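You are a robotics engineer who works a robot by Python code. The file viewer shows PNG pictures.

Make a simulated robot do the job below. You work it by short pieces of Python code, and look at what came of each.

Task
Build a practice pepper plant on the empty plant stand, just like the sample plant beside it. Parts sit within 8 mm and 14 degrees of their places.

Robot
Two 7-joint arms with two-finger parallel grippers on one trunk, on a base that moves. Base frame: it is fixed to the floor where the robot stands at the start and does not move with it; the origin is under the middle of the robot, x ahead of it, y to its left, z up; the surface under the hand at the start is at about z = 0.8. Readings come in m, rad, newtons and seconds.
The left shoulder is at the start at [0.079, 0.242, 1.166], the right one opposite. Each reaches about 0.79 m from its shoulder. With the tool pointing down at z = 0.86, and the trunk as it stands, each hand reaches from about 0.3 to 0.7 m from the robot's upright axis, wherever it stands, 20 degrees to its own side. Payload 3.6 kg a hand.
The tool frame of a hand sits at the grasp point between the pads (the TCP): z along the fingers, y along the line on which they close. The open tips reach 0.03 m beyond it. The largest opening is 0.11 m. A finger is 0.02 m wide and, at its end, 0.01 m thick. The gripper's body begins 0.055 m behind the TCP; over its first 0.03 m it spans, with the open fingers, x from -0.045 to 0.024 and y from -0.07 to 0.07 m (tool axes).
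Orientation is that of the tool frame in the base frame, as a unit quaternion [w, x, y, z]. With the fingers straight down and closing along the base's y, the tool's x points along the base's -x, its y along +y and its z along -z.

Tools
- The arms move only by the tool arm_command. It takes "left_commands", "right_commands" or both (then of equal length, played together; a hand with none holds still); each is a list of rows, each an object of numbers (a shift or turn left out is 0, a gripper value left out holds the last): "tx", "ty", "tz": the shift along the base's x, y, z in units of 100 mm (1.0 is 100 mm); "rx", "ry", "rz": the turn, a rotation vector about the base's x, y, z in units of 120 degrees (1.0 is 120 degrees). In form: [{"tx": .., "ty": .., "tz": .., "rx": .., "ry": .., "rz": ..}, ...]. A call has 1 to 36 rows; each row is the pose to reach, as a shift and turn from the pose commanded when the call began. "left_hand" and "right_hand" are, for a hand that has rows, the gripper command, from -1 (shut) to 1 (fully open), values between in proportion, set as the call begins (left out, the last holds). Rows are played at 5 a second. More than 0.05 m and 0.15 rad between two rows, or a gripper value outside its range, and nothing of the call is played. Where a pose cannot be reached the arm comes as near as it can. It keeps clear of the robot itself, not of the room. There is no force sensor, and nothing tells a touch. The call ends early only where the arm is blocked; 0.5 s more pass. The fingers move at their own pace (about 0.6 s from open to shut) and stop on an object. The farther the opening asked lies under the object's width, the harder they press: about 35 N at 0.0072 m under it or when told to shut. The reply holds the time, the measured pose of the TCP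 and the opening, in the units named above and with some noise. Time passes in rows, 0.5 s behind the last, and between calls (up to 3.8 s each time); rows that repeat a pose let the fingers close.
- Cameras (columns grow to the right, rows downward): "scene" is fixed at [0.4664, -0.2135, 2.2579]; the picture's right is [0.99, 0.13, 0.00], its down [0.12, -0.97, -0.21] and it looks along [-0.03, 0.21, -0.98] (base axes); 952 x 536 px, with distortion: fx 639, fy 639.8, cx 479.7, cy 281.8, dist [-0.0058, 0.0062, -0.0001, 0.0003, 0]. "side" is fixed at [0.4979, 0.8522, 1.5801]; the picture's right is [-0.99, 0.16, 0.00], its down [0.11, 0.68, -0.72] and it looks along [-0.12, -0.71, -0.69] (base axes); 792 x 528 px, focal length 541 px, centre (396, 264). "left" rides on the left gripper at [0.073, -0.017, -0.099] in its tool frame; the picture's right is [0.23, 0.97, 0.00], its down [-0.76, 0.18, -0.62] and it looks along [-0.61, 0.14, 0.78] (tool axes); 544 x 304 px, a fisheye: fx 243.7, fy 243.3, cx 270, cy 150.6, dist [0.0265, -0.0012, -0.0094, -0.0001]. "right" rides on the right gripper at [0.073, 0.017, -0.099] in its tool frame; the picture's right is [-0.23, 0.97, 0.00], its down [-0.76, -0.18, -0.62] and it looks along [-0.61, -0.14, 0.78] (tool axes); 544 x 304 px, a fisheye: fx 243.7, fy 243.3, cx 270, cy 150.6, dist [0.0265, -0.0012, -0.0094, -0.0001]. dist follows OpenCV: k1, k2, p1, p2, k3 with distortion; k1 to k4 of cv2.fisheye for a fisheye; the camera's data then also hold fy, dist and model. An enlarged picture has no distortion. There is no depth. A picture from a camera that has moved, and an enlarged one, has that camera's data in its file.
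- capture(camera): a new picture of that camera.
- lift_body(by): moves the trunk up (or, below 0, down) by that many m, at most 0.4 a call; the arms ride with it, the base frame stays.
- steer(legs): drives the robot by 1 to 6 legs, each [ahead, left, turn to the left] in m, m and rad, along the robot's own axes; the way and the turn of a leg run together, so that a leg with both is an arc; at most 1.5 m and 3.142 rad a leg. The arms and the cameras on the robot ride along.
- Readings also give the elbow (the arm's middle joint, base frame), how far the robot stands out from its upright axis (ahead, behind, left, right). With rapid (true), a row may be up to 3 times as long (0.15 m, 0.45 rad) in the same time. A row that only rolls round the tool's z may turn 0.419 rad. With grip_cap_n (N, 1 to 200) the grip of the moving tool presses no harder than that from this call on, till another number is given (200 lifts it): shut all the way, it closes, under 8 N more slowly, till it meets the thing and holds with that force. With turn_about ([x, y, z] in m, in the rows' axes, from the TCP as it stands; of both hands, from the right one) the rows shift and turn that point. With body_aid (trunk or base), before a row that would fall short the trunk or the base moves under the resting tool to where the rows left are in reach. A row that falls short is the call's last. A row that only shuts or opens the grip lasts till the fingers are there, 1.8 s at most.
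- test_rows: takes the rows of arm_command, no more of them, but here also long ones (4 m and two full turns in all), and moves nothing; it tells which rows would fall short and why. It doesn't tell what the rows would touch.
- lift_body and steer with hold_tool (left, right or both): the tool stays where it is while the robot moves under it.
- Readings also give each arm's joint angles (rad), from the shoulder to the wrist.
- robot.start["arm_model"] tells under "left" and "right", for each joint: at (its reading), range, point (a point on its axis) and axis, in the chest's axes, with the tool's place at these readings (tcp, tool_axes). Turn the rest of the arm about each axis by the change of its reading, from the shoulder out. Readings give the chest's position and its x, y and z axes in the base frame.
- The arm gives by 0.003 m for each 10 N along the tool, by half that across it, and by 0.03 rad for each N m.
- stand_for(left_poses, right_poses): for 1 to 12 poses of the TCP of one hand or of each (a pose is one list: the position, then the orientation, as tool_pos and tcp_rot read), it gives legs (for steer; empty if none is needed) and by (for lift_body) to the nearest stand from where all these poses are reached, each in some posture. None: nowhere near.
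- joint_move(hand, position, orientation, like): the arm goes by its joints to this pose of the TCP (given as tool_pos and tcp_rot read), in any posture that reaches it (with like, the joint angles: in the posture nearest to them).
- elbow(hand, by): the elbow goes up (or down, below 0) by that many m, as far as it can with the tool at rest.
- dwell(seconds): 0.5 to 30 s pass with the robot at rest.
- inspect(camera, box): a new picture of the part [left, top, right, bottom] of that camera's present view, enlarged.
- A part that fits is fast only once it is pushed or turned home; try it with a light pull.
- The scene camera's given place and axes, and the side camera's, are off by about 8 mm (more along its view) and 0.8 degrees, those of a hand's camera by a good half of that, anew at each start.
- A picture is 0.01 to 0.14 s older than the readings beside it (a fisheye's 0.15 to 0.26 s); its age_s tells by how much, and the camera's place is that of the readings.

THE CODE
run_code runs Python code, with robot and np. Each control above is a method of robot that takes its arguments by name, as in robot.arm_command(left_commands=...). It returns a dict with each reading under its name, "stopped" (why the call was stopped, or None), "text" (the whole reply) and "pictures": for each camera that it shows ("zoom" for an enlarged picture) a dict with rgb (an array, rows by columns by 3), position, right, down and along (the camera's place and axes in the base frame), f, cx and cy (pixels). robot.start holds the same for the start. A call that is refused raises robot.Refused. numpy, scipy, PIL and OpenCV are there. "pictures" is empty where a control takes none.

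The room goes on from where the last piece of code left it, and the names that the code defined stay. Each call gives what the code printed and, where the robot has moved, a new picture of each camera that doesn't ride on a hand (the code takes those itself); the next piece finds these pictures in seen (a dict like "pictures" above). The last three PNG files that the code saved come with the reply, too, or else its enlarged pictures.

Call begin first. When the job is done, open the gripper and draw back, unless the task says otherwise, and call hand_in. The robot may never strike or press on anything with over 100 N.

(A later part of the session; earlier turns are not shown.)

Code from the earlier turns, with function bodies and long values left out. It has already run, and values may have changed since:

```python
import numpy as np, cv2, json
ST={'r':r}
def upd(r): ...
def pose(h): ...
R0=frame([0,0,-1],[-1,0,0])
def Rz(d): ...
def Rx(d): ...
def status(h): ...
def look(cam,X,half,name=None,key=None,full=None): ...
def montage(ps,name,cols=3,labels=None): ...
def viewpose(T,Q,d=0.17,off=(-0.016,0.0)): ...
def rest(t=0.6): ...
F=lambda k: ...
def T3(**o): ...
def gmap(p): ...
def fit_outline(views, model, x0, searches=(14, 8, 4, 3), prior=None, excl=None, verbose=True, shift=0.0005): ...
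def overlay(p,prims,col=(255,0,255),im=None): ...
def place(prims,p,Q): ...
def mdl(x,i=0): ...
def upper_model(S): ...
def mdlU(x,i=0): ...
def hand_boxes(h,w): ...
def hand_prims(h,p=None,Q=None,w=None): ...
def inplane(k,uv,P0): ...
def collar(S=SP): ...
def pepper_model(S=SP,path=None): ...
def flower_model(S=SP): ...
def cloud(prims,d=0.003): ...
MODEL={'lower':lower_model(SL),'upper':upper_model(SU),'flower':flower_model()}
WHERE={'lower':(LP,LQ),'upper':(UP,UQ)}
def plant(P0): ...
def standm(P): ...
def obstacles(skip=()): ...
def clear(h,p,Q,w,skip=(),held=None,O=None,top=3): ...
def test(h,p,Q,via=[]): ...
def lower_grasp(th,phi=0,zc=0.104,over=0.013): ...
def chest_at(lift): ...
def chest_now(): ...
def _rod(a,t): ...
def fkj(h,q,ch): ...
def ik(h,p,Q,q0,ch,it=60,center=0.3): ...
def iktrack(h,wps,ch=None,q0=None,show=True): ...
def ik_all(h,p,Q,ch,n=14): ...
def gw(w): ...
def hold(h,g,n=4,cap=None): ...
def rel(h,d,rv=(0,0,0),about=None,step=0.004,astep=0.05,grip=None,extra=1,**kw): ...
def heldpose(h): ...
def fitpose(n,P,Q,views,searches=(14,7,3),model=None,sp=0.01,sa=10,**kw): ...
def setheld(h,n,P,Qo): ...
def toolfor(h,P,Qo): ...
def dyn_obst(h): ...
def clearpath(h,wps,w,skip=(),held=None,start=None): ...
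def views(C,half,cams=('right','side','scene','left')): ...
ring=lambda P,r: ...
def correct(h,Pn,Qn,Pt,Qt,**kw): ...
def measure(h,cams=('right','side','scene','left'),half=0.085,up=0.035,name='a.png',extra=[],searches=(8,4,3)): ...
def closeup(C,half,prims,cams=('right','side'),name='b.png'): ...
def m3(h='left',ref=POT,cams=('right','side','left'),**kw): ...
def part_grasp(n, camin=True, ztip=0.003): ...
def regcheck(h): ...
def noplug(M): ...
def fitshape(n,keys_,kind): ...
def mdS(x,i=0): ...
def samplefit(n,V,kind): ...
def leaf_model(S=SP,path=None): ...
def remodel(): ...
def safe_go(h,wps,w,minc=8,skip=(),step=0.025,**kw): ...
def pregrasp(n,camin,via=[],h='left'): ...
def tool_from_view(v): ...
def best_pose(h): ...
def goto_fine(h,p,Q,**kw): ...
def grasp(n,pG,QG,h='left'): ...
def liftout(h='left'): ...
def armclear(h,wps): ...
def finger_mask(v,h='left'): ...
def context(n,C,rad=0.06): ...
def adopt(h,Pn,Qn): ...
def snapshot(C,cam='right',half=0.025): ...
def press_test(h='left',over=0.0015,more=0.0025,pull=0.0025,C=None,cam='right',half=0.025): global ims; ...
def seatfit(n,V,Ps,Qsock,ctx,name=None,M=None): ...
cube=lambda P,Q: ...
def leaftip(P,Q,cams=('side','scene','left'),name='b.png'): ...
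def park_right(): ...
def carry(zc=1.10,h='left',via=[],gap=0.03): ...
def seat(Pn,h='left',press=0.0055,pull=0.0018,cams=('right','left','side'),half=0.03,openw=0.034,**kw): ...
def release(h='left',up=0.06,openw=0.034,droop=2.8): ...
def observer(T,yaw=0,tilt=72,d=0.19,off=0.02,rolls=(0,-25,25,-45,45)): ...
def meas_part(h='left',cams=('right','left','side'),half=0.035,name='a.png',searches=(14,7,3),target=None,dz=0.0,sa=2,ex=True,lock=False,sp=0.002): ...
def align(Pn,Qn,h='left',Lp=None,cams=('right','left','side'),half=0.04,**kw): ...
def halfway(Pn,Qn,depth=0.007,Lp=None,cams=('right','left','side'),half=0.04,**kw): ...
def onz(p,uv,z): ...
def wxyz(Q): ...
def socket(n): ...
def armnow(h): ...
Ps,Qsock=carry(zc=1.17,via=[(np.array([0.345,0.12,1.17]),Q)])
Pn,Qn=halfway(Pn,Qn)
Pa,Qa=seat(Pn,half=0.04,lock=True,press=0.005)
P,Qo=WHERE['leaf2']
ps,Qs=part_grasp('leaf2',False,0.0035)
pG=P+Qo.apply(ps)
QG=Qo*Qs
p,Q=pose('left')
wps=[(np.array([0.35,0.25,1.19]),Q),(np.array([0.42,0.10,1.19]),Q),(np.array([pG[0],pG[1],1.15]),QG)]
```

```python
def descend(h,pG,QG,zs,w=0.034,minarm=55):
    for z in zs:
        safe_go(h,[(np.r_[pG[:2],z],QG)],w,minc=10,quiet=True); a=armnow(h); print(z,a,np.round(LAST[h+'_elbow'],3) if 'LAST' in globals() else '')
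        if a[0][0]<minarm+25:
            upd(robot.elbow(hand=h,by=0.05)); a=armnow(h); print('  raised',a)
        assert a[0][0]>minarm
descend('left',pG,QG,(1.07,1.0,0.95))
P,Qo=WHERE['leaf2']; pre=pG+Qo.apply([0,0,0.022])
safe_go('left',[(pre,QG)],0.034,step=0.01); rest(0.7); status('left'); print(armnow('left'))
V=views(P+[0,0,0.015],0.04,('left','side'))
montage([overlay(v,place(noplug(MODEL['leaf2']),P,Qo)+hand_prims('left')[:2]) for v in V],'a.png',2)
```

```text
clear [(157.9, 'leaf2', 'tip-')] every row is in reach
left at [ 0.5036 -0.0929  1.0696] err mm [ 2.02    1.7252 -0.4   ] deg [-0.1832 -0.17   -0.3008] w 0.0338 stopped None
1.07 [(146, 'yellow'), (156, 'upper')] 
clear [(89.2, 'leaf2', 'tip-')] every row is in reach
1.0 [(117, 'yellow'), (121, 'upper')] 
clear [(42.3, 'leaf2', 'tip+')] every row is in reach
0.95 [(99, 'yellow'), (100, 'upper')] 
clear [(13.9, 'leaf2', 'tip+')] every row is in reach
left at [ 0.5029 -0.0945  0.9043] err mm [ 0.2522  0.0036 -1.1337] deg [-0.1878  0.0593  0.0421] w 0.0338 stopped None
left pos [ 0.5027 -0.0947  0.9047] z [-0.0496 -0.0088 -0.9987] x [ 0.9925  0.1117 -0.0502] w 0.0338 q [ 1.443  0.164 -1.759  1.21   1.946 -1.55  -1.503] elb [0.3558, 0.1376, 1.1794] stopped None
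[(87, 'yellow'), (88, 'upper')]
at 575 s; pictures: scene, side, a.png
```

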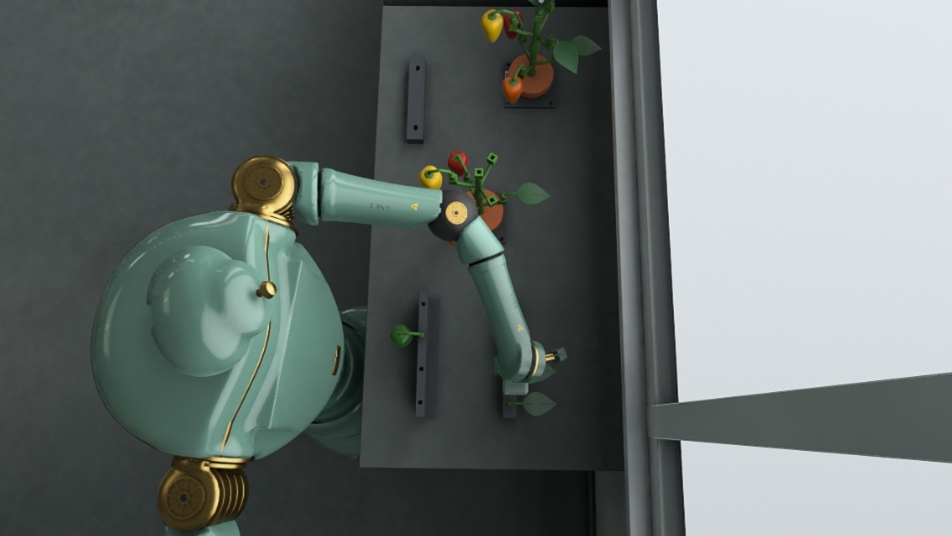

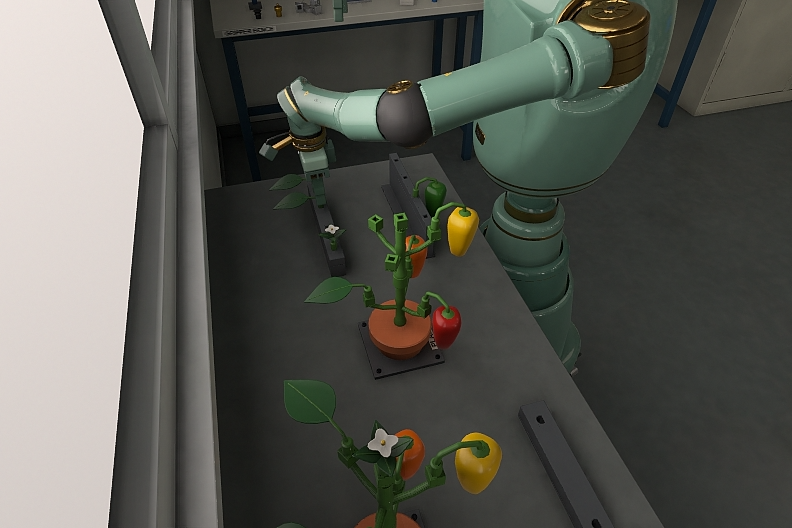

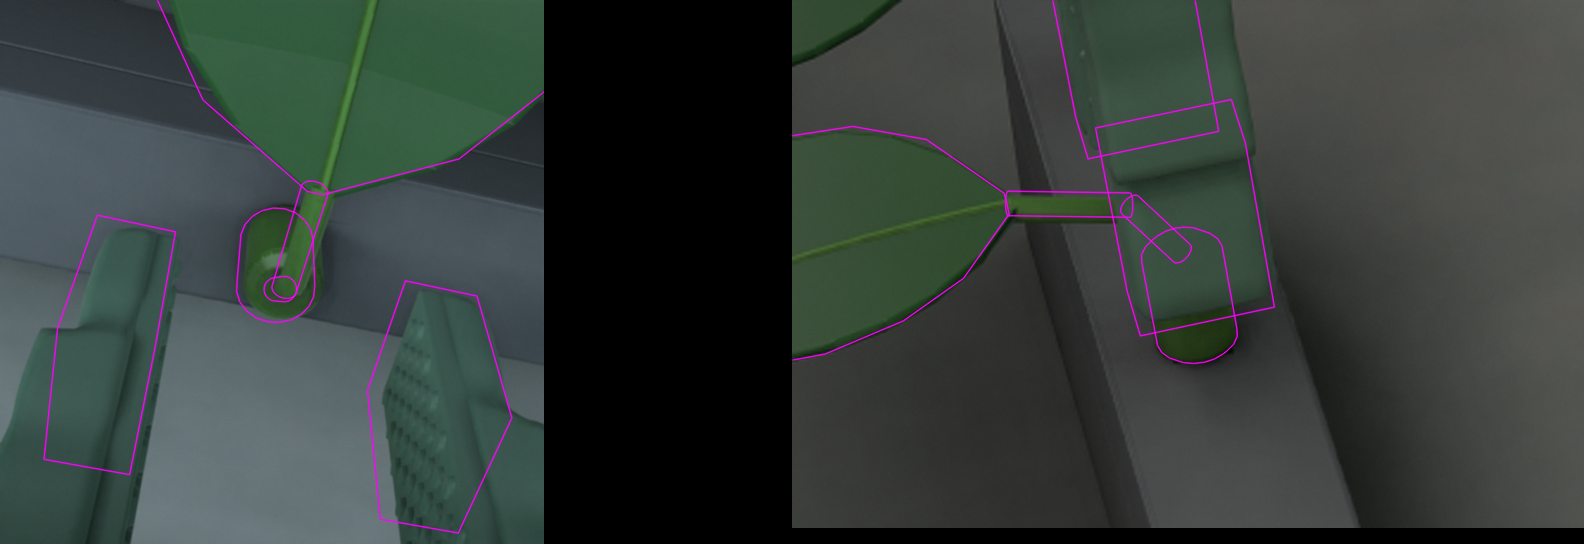

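```python
grasp('leaf2',pG,QG); print(armnow('left'))
w=robot.dwell(seconds=0.5)['left_gripper_width']; print(w)
if 0.009<w<0.0135: liftout(); rel('left',[0,0,0.08],step=0.012); status('left'); print(armnow('left'))
```

```text
left moved mm [ -2.3   0.3 -19.9] of [ -1.1   1.1 -21.1] turn [ 0.4 -0.1  0.1] at [ 0.5004 -0.0944  0.8848] w 0.0338 None
tool err mm [-1.2 -0.2  1.5]
left moved mm [ 3.6 -0.1 -1.4] of [ 1.2  0.2 -1.5] turn [0. 0. 0.] at [ 0.5041 -0.0944  0.8837] w 0.0338 None
tool err mm [1.4 1.  0.2]
left width 0.0116 pos [0.5037, -0.0943, 0.8835] None
left width 0.0109 pos [0.5036, -0.0942, 0.8834] None
[(81, 'yellow'), (84, 'upper')]
0.0109
left moved mm [-0.5  0.5 23.7] of [ 1.2  0.1 24. ] turn [ 0.2  0.  -0. ] at [ 0.5031 -0.0937  0.9071] w 0.0109 None
left moved mm [ 0.3  1.  40. ] of [ 0.  0. 40.] turn [-0.1  0.1  0.1] at [ 0.5034 -0.0927  0.9471] w 0.0109 None
left moved mm [-1.3 -2.  80.5] of [ 0.  0. 80.] turn [0. 0. 0.] at [ 0.5021 -0.0947  1.0276] w 0.0109 None
left pos [ 0.5021 -0.0947  1.0276] z [-0.0495 -0.0091 -0.9987] x [ 0.9911  0.1235 -0.0502] w 0.0109 q [ 1.679  0.22  -1.709  1.358  2.201 -1.752 -1.351] elb [0.3643, 0.1549, 1.2548] stopped None
[(127, 'yellow'), (133, 'upper')]
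at 588 s; pictures: scene, side, a.png
```

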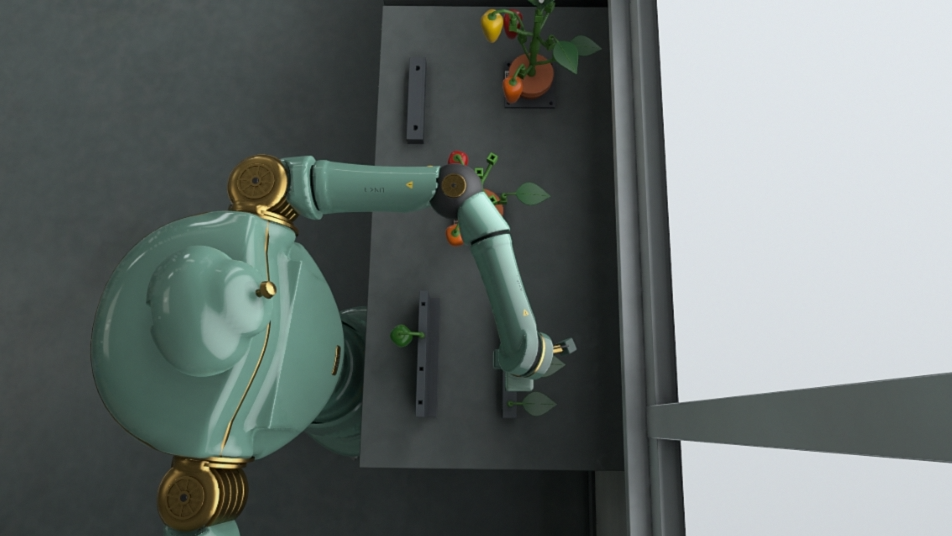

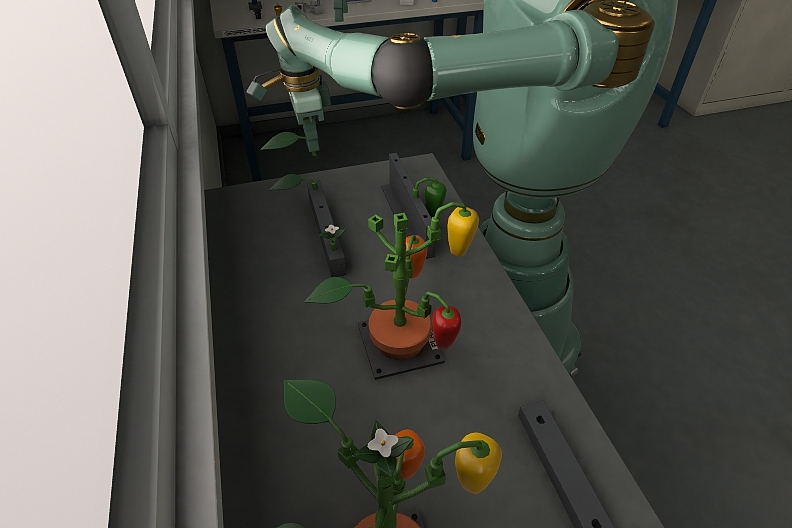

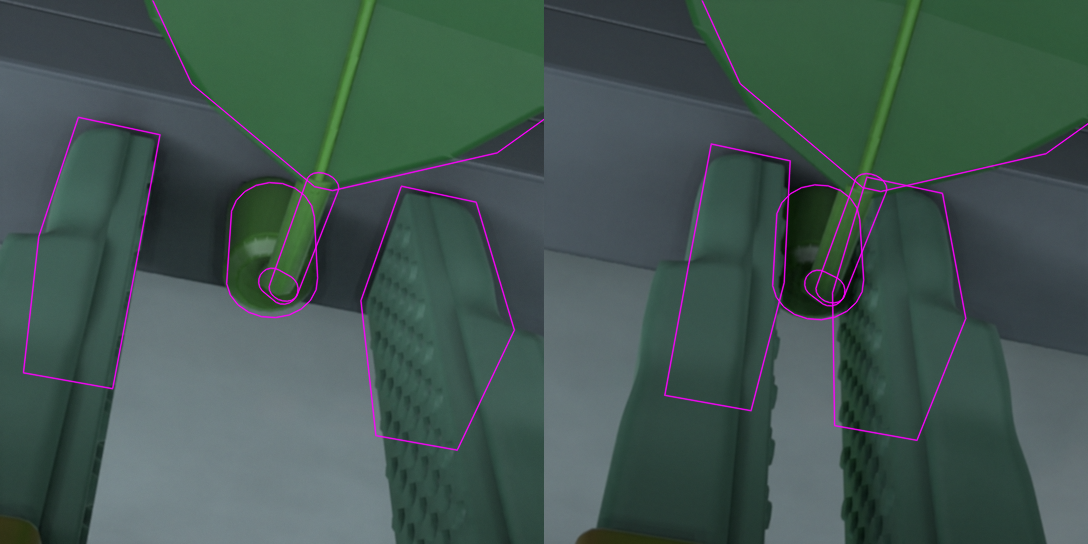

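```python
p,Q=pose('left')
Ps,Qsock=carry(zc=1.18,via=[(np.array([0.49,0.0,1.18]),Q),(np.array([0.47,0.2,1.18]),Rz(30)*Q)]); print(armnow('left')); rest(0.7)
V=views(Ps+[0,0,0.015],0.045,('left','side','scene'))
montage([overlay(v,place(MODEL['leaf2'],*heldpose('left'))+context('leaf2',Ps)) for v in V],'a.png',2)
```

```text
clear [(121.7, 'leaf3', 'HELD'), (207.5, 'leaf3', 'HELD'), (83.9, 'upper', 'HELD'), (49.7, 'upper', 'HELD'), (15.7, 'upper', 'HELD')] every row is in reach
left at [0.4118 0.3127 1.1207] err mm [2.0883 2.9263 0.3362] deg [ 0.3945  0.2207 -0.2247] w 0.0109 stopped None
left pos [0.4118 0.3127 1.1207] z [-0.0005  0.0044 -1.    ] x [0.3999 0.9165 0.0039] w 0.0109 q [ 2.089  1.358 -1.878  1.833  2.36  -2.035 -0.838] elb [0.141, 0.4163, 1.2817] stopped None
[(164, 'yellow'), (165, 'upper')]
at 595 s; pictures: scene, side, a.png
```

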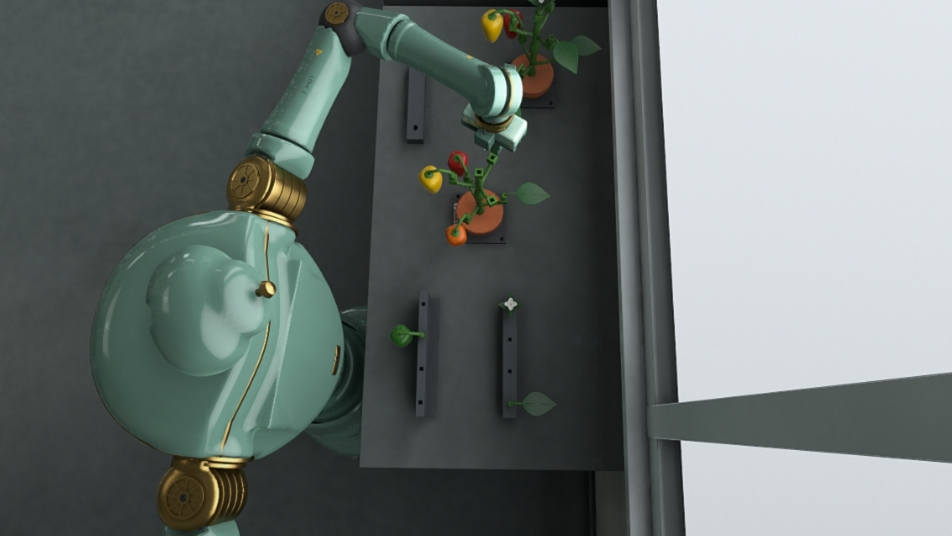

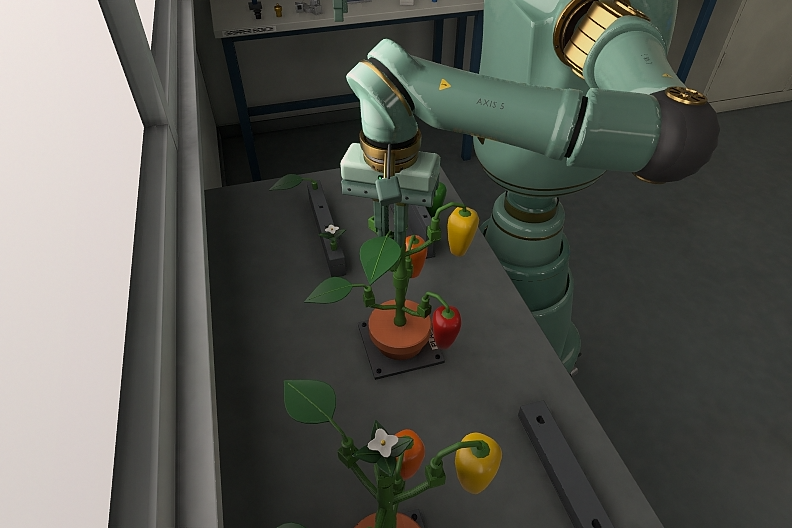

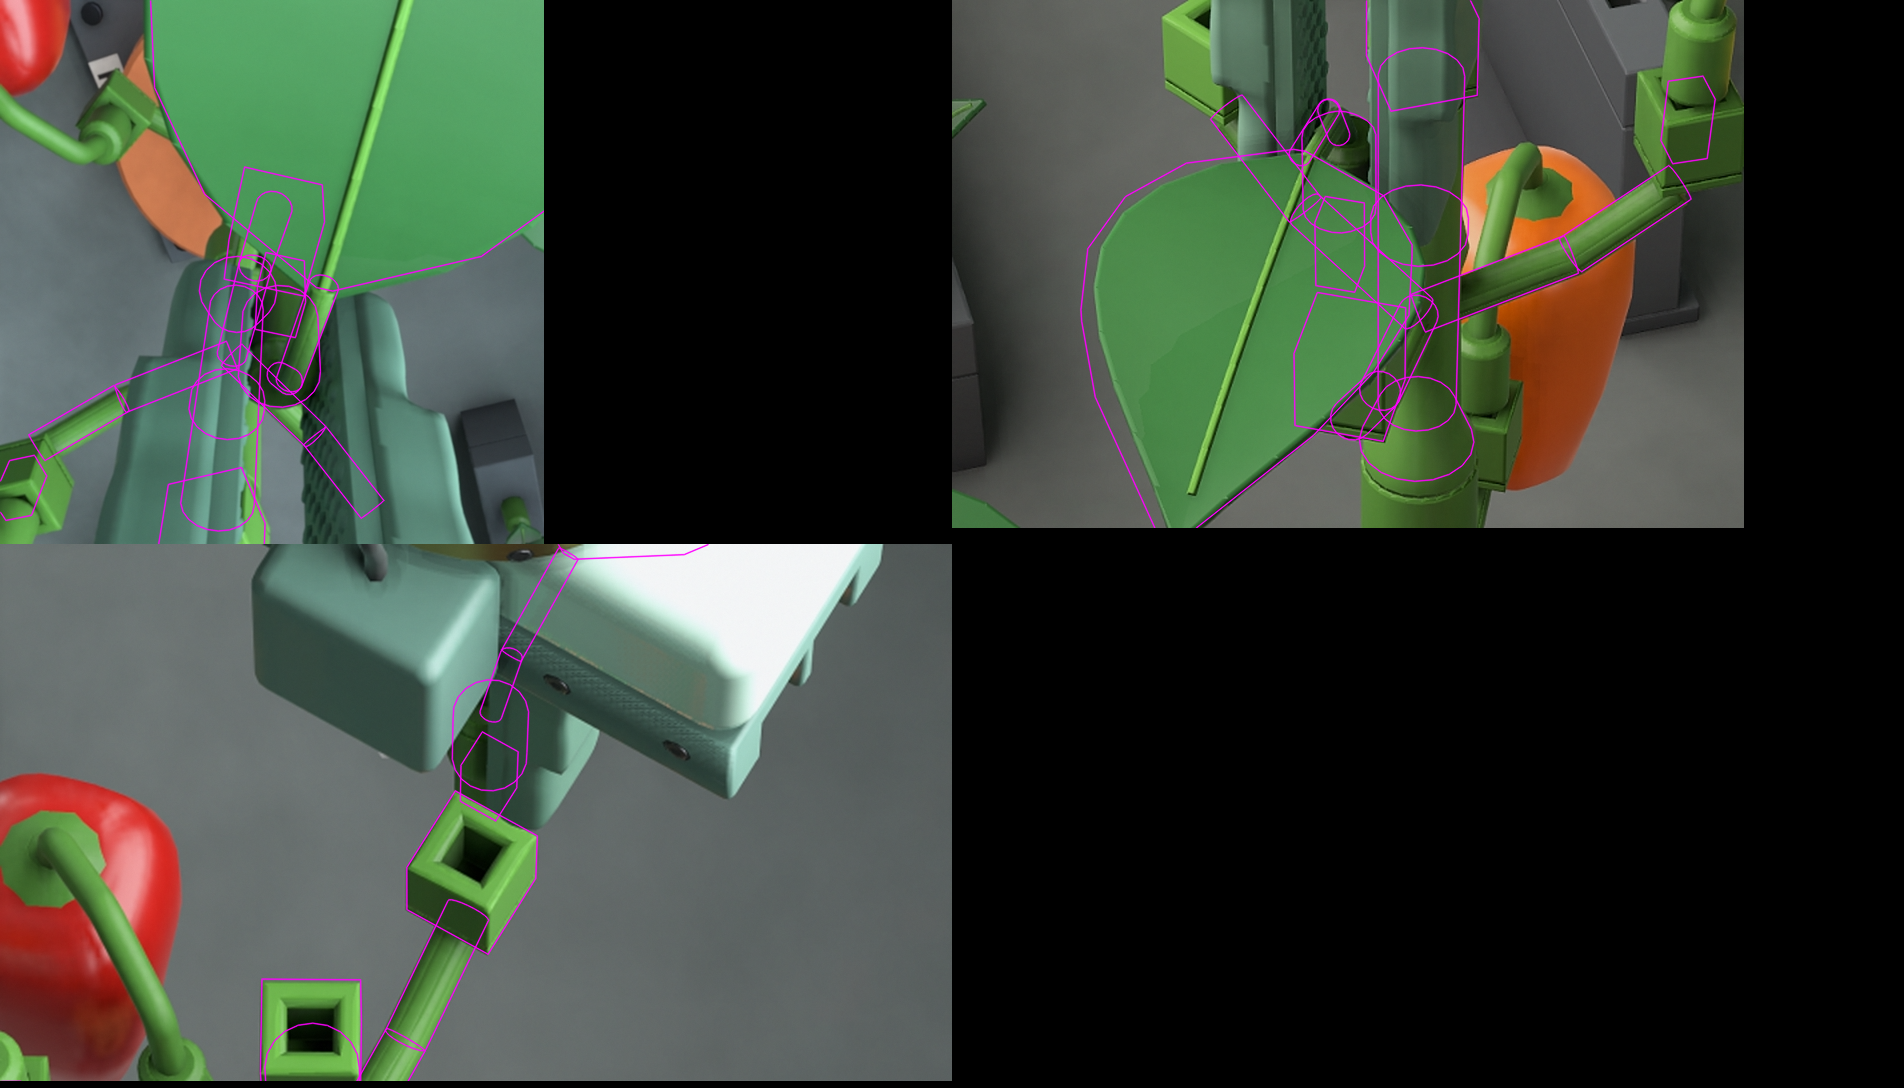

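```python
def camof(h,p,Q):
    sy=-1 if h=='left' else 1
    return p+Q.apply([0.073,sy*0.017,-0.099]),Q.apply([-0.61,-sy*0.14,0.78]),Q.apply([-sy*0.23,0.97,0]),Q.apply([-0.76,-sy*0.18,-0.62])
def view_search(h,T,q0,yaws,tilts,rolls,ds,offs,minc=30,skipnear=0.016,N=12):
    ch=chest_now(); O=obstacles(); other='left' if h=='right' else 'right'
    X=np.concatenate(list(O.values())); X=X[(np.linalg.norm(X-T,axis=1)>skipnear)&(np.linalg.norm(X-T,axis=1)<0.4)]
    O['other']=dyn_obst(h); out=[]
    for yaw in yaws:
      for tilt in tilts:
        for roll in rolls:
          Qv=Rz(yaw)*Rx(tilt)*R0*Rz(roll); q=q0.copy()
          for d in ds:
            for off in offs:
              pv=viewpose(T,Qv,d,(off,0)); c,a,r_,dn=camof(h,pv,Qv); v=T-c; L=np.linalg.norm(v); v/=L
              if abs(np.degrees(np.arctan2(v@dn,v@a)))>25 or abs(np.degrees(np.arctan2(v@r_,v@a)))>45: continue
              t=np.clip((X-c)@v,0,L); occ=np.linalg.norm(X-c-t[:,None]*v,axis=1).min()
              if occ<0.012: continue
              qq,e,m,pts=ik(h,pv,Qv,q,ch,it=40)
              if e>0.001 or m<0.12: continue
              q=qq; cl=clear(h,pv,Qv,0.11,O=O)[0]
              if cl[0]<minc: continue
              out.append(dict(yaw=yaw,tilt=tilt,roll=roll,d=d,off=off,az=round(np.degrees(np.arctan2(v[1],v[0]))),el=round(np.degrees(np.arcsin(-v[2]))),L=round(L,3),occ=round(occ*1000),m=round(m,2),cl=cl[0],p=pv,Q=Qv))
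    return out
q0=np.array([1.248,0.188,-1.349,1.89,-2.171,0.653,-1.662])
cand=view_search('right',Ps+[0,0,0.005],q0,(0,15,30,45),(60,75),(-60,0,60,120,180),(0.16,0.2,0.25),(-0.04,0.0,0.04))
for c in sorted(cand,key=lambda c:-c['az'])[:14]: print({k:v for k,v in c.items() if k not in 'pQ'})
```

```text
{'yaw': 15, 'tilt': 60, 'roll': 180, 'd': 0.25, 'off': -0.04, 'az': 125, 'el': 26, 'L': np.float64(0.367), 'occ': 15, 'm': np.float64(0.13), 'cl': 99.0}
{'yaw': 15, 'tilt': 75, 'roll': 180, 'd': 0.25, 'off': -0.04, 'az': 123, 'el': 12, 'L': np.float64(0.367), 'occ': 14, 'm': np.float64(0.24), 'cl': 136.6}
{'yaw': 15, 'tilt': 60, 'roll': 120, 'd': 0.25, 'off': -0.04, 'az': 120, 'el': 43, 'L': np.float64(0.367), 'occ': 16, 'm': np.float64(0.16), 'cl': 105.5}
{'yaw': 15, 'tilt': 60, 'roll': 180, 'd': 0.2, 'off': 0.0, 'az': 120, 'el': 26, 'L': np.float64(0.308), 'occ': 15, 'm': np.float64(0.13), 'cl': 62.3}
{'yaw': 15, 'tilt': 75, 'roll': 120, 'd': 0.2, 'off': -0.04, 'az': 120, 'el': 31, 'L': np.float64(0.32), 'occ': 16, 'm': np.float64(0.17), 'cl': 97.7}
{'yaw': 15, 'tilt': 75, 'roll': 180, 'd': 0.2, 'off': 0.0, 'az': 119, 'el': 11, 'L': np.float64(0.308), 'occ': 14, 'm': np.float64(0.22), 'cl': 79.7}
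{'yaw': 15, 'tilt': 75, 'roll': 120, 'd': 0.25, 'off': -0.04, 'az': 118, 'el': 29, 'L': np.float64(0.367), 'occ': 16, 'm': np.float64(0.33), 'cl': 145.3}
{'yaw': 15, 'tilt': 60, 'roll': 120, 'd': 0.2, 'off': 0.0, 'az': 117, 'el': 40, 'L': np.float64(0.308), 'occ': 16, 'm': np.float64(0.15), 'cl': 86.3}
{'yaw': 15, 'tilt': 75, 'roll': 120, 'd': 0.16, 'off': 0.0, 'az': 117, 'el': 26, 'L': np.float64(0.27), 'occ': 15, 'm': np.float64(0.12), 'cl': 62.0}
{'yaw': 15, 'tilt': 75, 'roll': 120, 'd': 0.2, 'off': 0.0, 'az': 116, 'el': 25, 'L': np.float64(0.308), 'occ': 15, 'm': np.float64(0.27), 'cl': 93.4}
{'yaw': 0, 'tilt': 60, 'roll': 120, 'd': 0.2, 'off': -0.04, 'az': 108, 'el': 45, 'L': np.float64(0.32), 'occ': 16, 'm': np.float64(0.24), 'cl': 66.4}
{'yaw': 0, 'tilt': 75, 'roll': 120, 'd': 0.16, 'off': -0.04, 'az': 107, 'el': 33, 'L': np.float64(0.283), 'occ': 16, 'm': np.float64(0.24), 'cl': 64.5}
{'yaw': 0, 'tilt': 60, 'roll': 120, 'd': 0.16, 'off': 0.0, 'az': 105, 'el': 41, 'L': np.float64(0.27), 'occ': 16, 'm': np.float64(0.18), 'cl': 58.9}
{'yaw': 0, 'tilt': 60, 'roll': 120, 'd': 0.25, 'off': -0.04, 'az': 105, 'el': 43, 'L': np.float64(0.367), 'occ': 16, 'm': np.float64(0.39), 'cl': 107.6}
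at 595 s; pictures: none, as the robot has not moved
```

```python
def goview(c,h='right'):
    pv,Qv=c['p'],c['Q']; r=c['roll']
    wv=[(np.array([0.42,-0.30,1.16]),Rx(40)*R0*Rz(r/3)),(np.array([0.45,-0.16,1.18]),Rz(c['yaw']/2)*Rx(60)*R0*Rz(r*2/3)),(pv-Qv.apply([0,0,0.06])+[0,0,0.03],Qv),(pv,Qv)]
    iktrack(h,wv); print(armclear(h,wv)); safe_go(h,wv,0.11,minc=25,step=0.035,quiet=True); rest(0.9); status(h); ST['wv']=wv
def leaveview(h='right'):
    wv=ST['wv']; safe_go(h,wv[2::-1]+[(np.array([0.40,-0.50,1.13]),Rz(-10)*Rx(10)*R0)],0.11,minc=25,step=0.035,quiet=True)
c=[c for c in cand if (c['yaw'],c['tilt'],c['roll'],c['d'],c['off'])==(15,75,180,0.2,0.0)][0]
goview(c)
Pn,Qn=meas_part(cams=('right','left','scene'),half=0.06,sa=0.7,searches=(10,5,3))
```

```text
q [ 1.55  1.07 -1.26  2.   -1.53  1.46 -1.62] err 0.0 margin 0.51 elbow [ 0.23 -0.63  1.24]
   q [ 1.43  0.7  -1.19  1.79 -1.34  1.18 -0.58] err 0.0 margin 0.72 elbow [ 0.3  -0.55  1.21]
   q [ 1.41  0.03 -1.3   1.14 -1.08  1.    0.14] err 0.0 margin 0.43 elbow [ 0.36 -0.35  1.18]
   q [ 1.37 -0.14 -1.39  0.97 -0.99  0.93  0.04] err 0.0 margin 0.26 elbow [ 0.35 -0.3   1.17]
[(411, 0.51, [0.23, -0.63, 1.24]), (355, 0.72, [0.3, -0.55, 1.21]), (256, 0.43, [0.36, -0.35, 1.18]), (216, 0.26, [0.35, -0.3, 1.17])]
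clear [(243.7, 'prack', 'tip-'), (242.6, 'prack', 'tip-'), (143.5, 'upper', 'tip+'), (79.7, 'upper', 'tip+')] every row is in reach
right pos [0.4604 0.1217 1.1125] z [-0.2482  0.9318 -0.2647] x [0.9662 0.2579 0.0021] w 0.1099 q [ 1.318 -0.152 -1.307  0.96  -1.131  0.97   0.065] elb [0.3423, -0.297, 1.1595] stopped None
fit: [(241, 0.35), (23, 0.27), (148, 0.31)] shifts mm []
  seat off (socket axes) mm [ 3.37 -0.89 30.99] tip [ 3.68 -0.77 16.69] deg [ 0.48 -1.23 -0.28] | vs hand [-0.   1.   0.5] shifts [-0.  -0.3  0.3  0.9 -0.9  0.7 -0.1 -0.2  0.1]
at 604 s; pictures: scene, side, a.png
```

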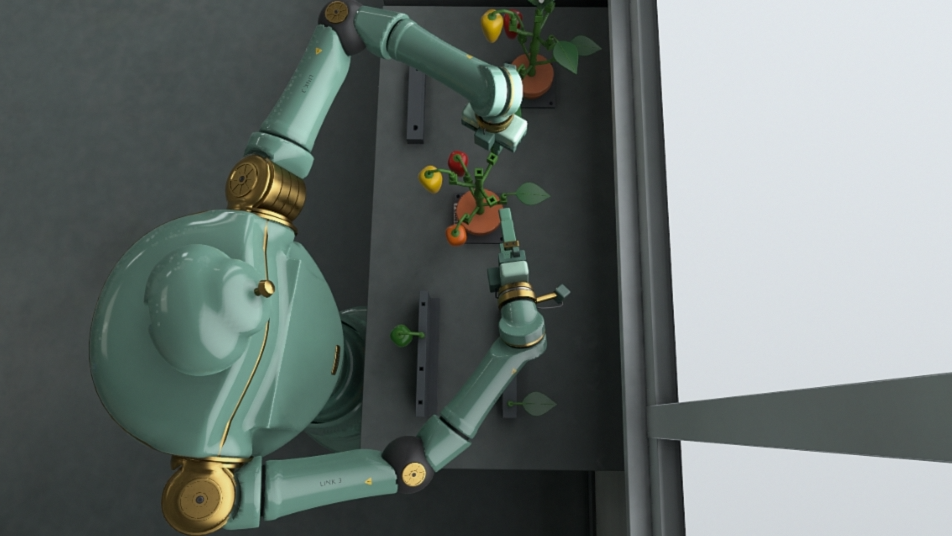

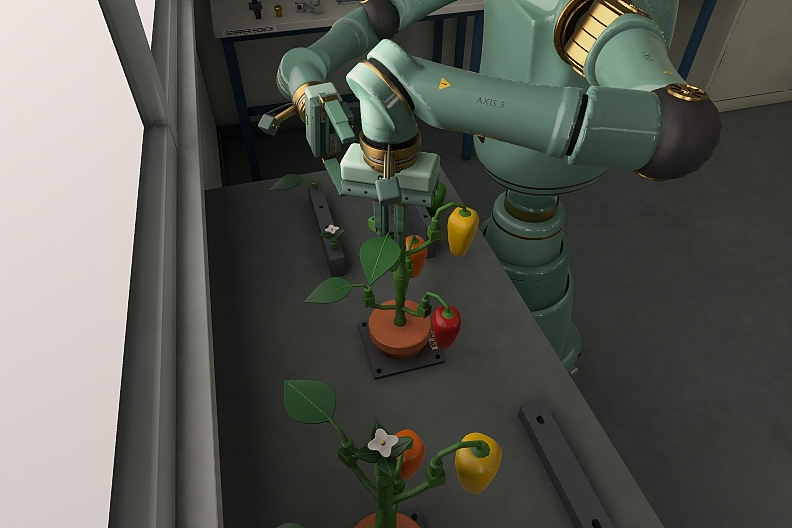

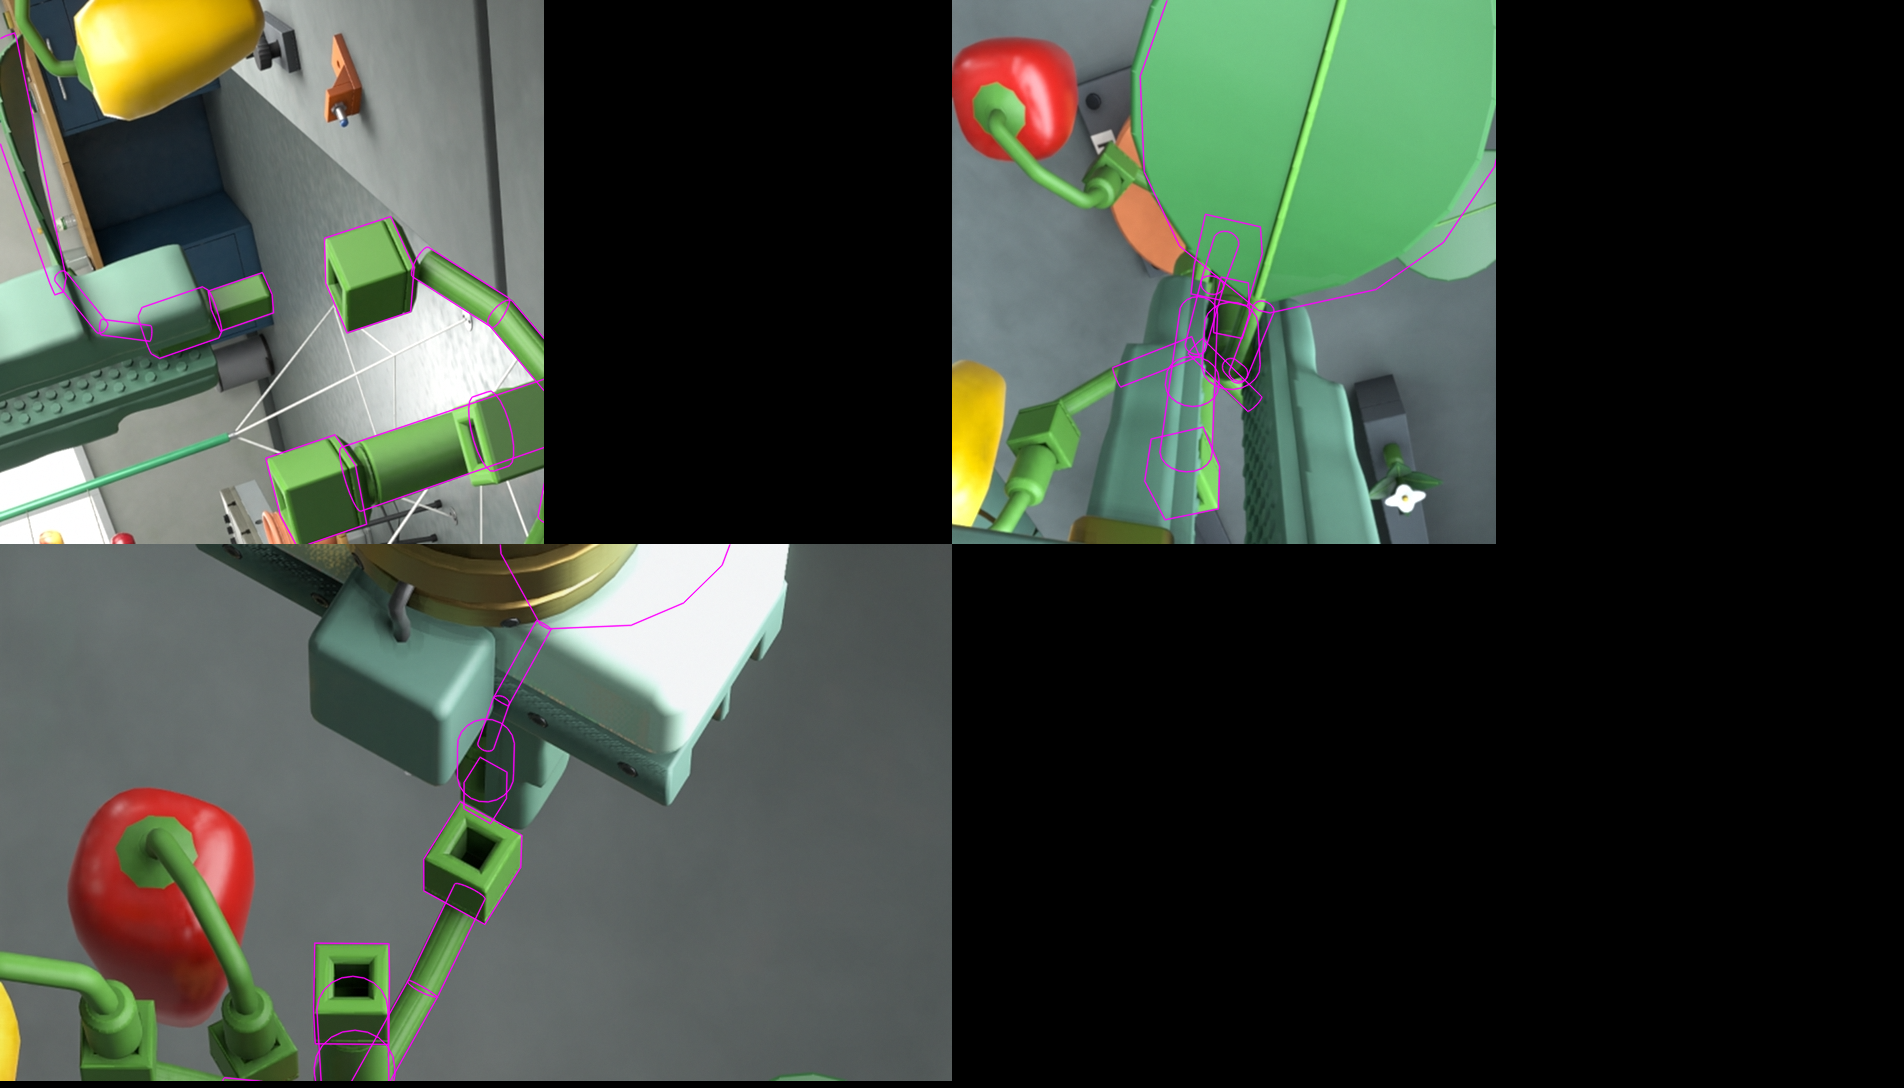

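```python
context.__defaults__=(0.11,)
CM=('right','left','scene')
Pn,Qn=meas_part(cams=CM,half=0.07,sa=0.5,searches=(8,5,3),name=None)
Pn,Qn,e=align(Pn,Qn,cams=CM,half=0.07); print(e*1000)
montage([look(c,Ps+[0,0,0.005],0.022) for c in ('right','scene')],'b.png',2)
```

```text
fit: [(289, 0.38), (109, 0.38), (283, 0.37)] shifts mm []
  seat off (socket axes) mm [ 3.3  -1.04 31.04] tip [ 3.53 -0.93 16.74] deg [ 0.48 -0.89 -0.33] | vs hand [0.1 0.9 0.5] shifts [ 0.  -0.6  0.3  0.7 -1.   1.  -0.1 -0.4  0.4]
  in hand mm [-1.3  1.7 32.2]
left moved mm [ -2.5  -3.5 -13.6] of [ -2.2  -2.2 -13.3] turn [-1.1 -0.2  0.1] at [0.4095 0.3095 1.1071] w 0.0109 None
fit: [(306, 0.36), (108, 0.4), (275, 0.43)] shifts mm []
  seat off (socket axes) mm [-0.85 -0.57 17.55] tip [-0.85 -0.54  3.25] deg [ 0.13 -0.03 -0.31] | vs hand [-0.1  1.4 -0.6] shifts [-0.  -0.4  0.3  0.1 -1.4  0.6 -0.2 -0.3  0.3]
left moved mm [-0.3  1.1 -0.4] of [-0.1  0.8  0. ] turn [ 0.1 -0.1 -0.2] at [0.4093 0.3106 1.107 ] w 0.0109 None
fit: [(305, 0.36), (105, 0.39), (279, 0.43)] shifts mm []
  seat off (socket axes) mm [-0.04  0.49 17.05] tip [-0.03  0.5   2.75] deg [ 0.06 -0.04 -0.37] | vs hand [ 0.5  1.5 -1. ] shifts [-0.  -0.4  0.2 -0.5 -1.5  1.  -0.2 -0.3  0.3]
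[ 0.4867 -0.1841 -2.7458]
at 607 s; pictures: scene, side, a.png, b.png
```

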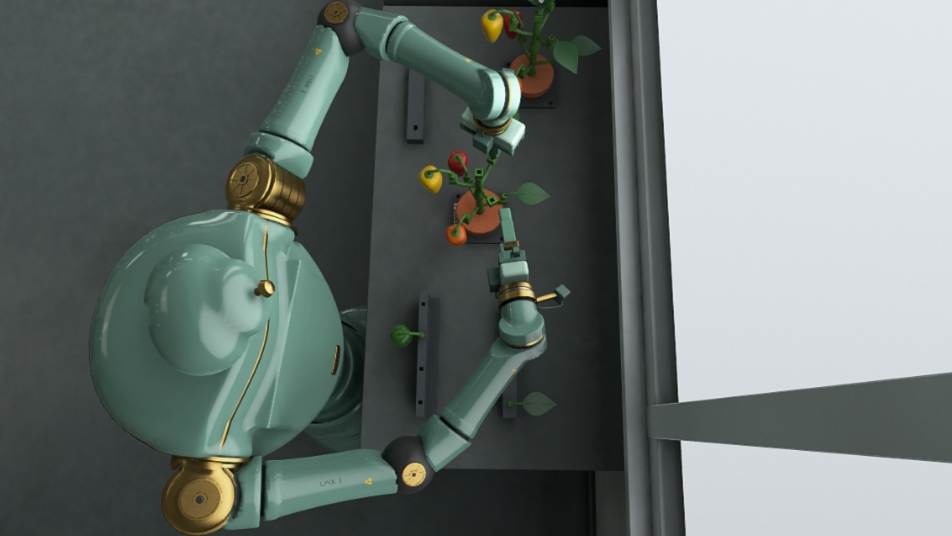

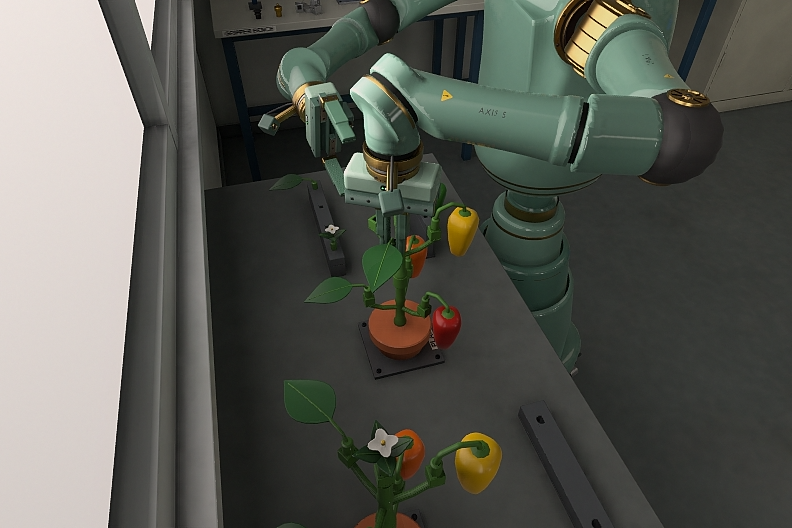

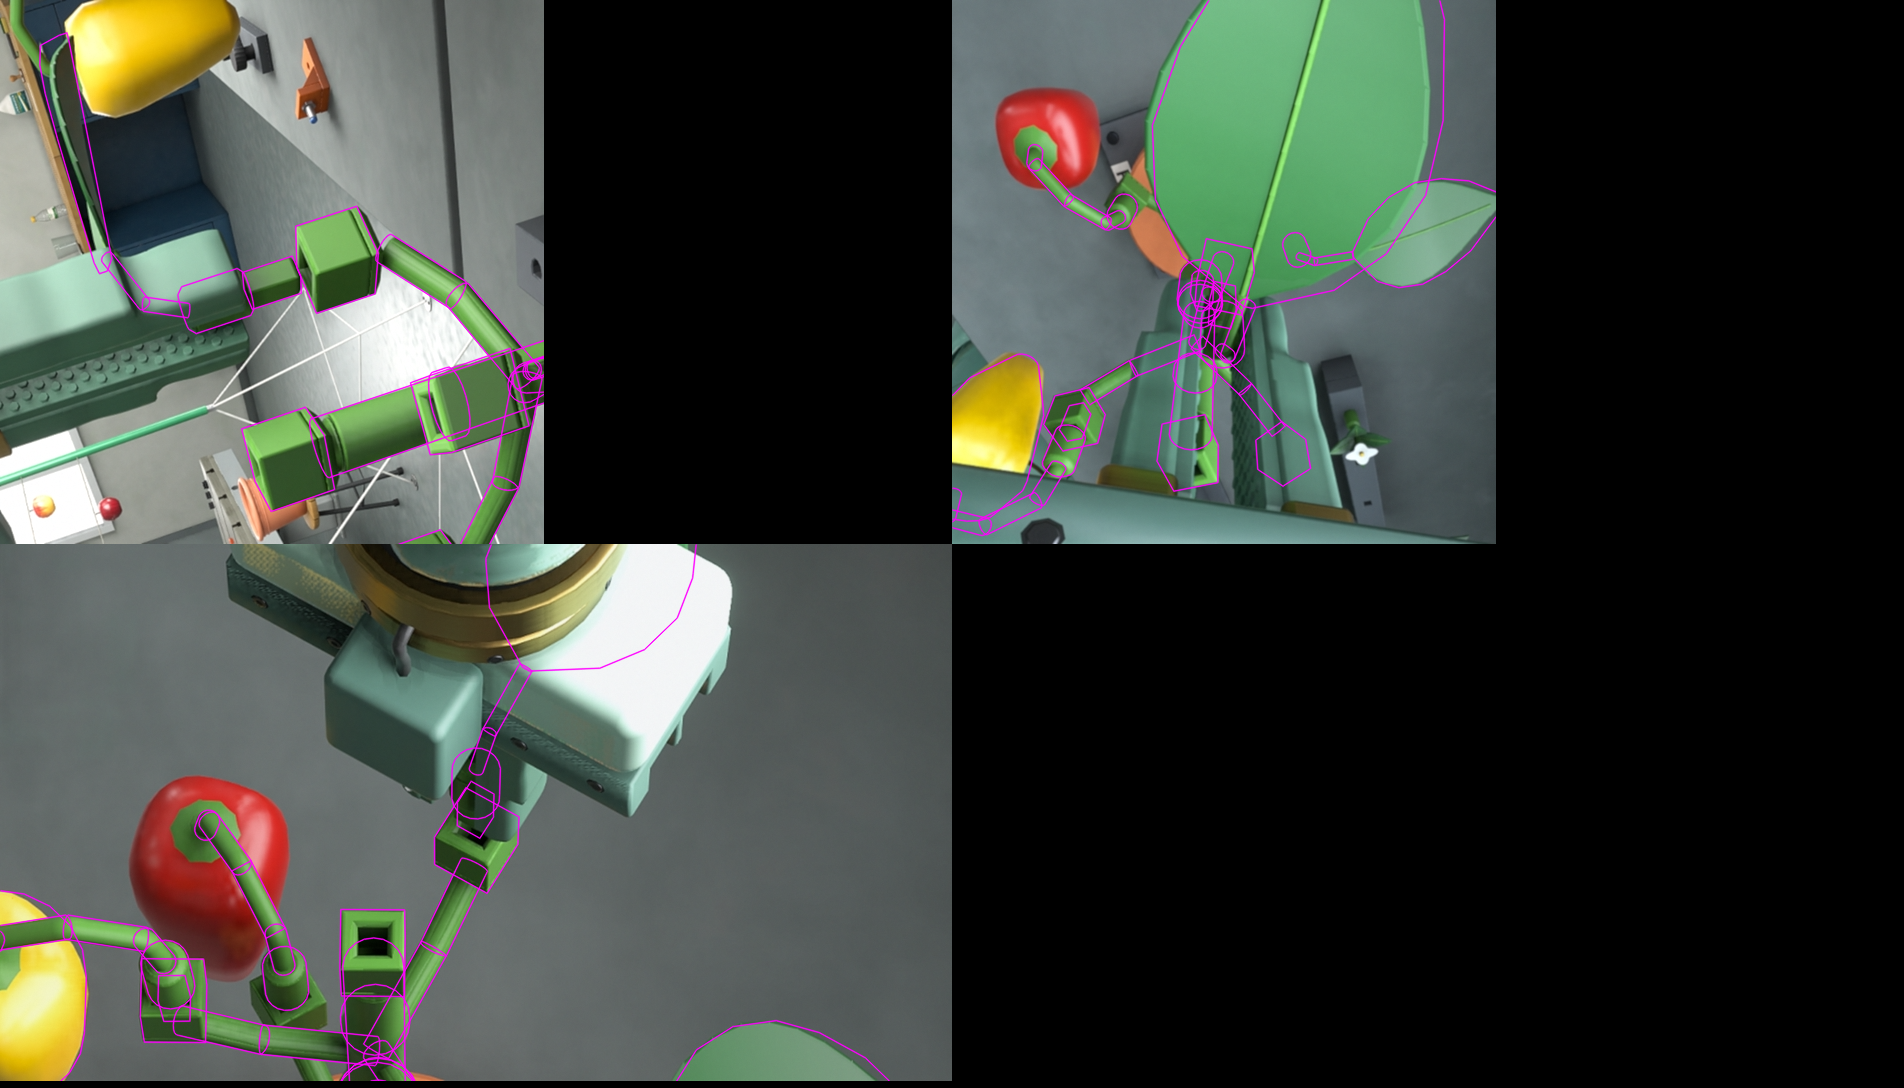

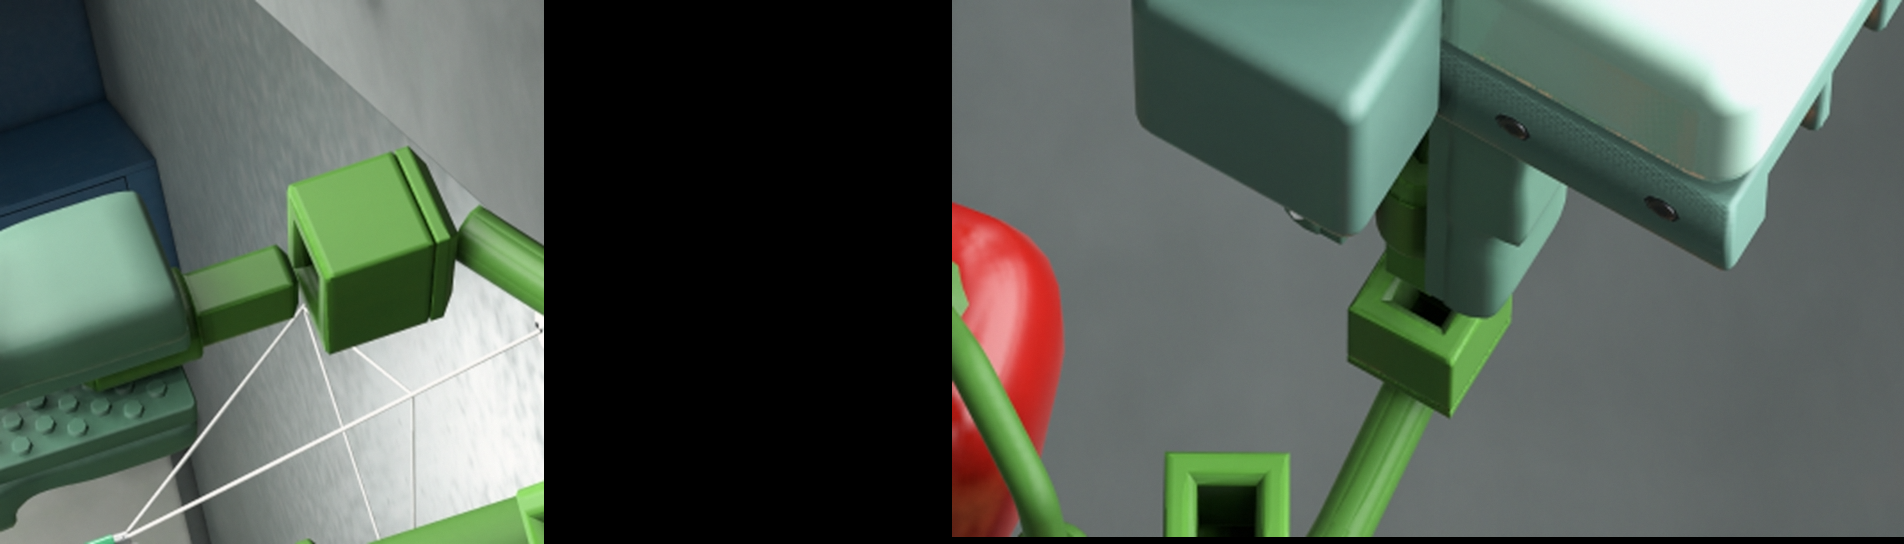

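```python
V=views(Ps+[0,0,0.008],0.02,('right','scene'))
V.append(F(look('left',Ps+[0,0,0.03],0.02)))
x=ST['x']
ims=[]
for i,v in zip((0,2,1),V):
    sh=x[6+3*i:9+3*i]
    pr=[(a+sh,w) for a,w in place(MODEL['leaf2'][:4],Pn,Qn)+place(MODEL['upper'][6:],*WHERE['upper'])]
    ims.append(overlay(v,pr))
montage(ims,'a.png',2)
```

```text
at 607 s; pictures: a.png
```

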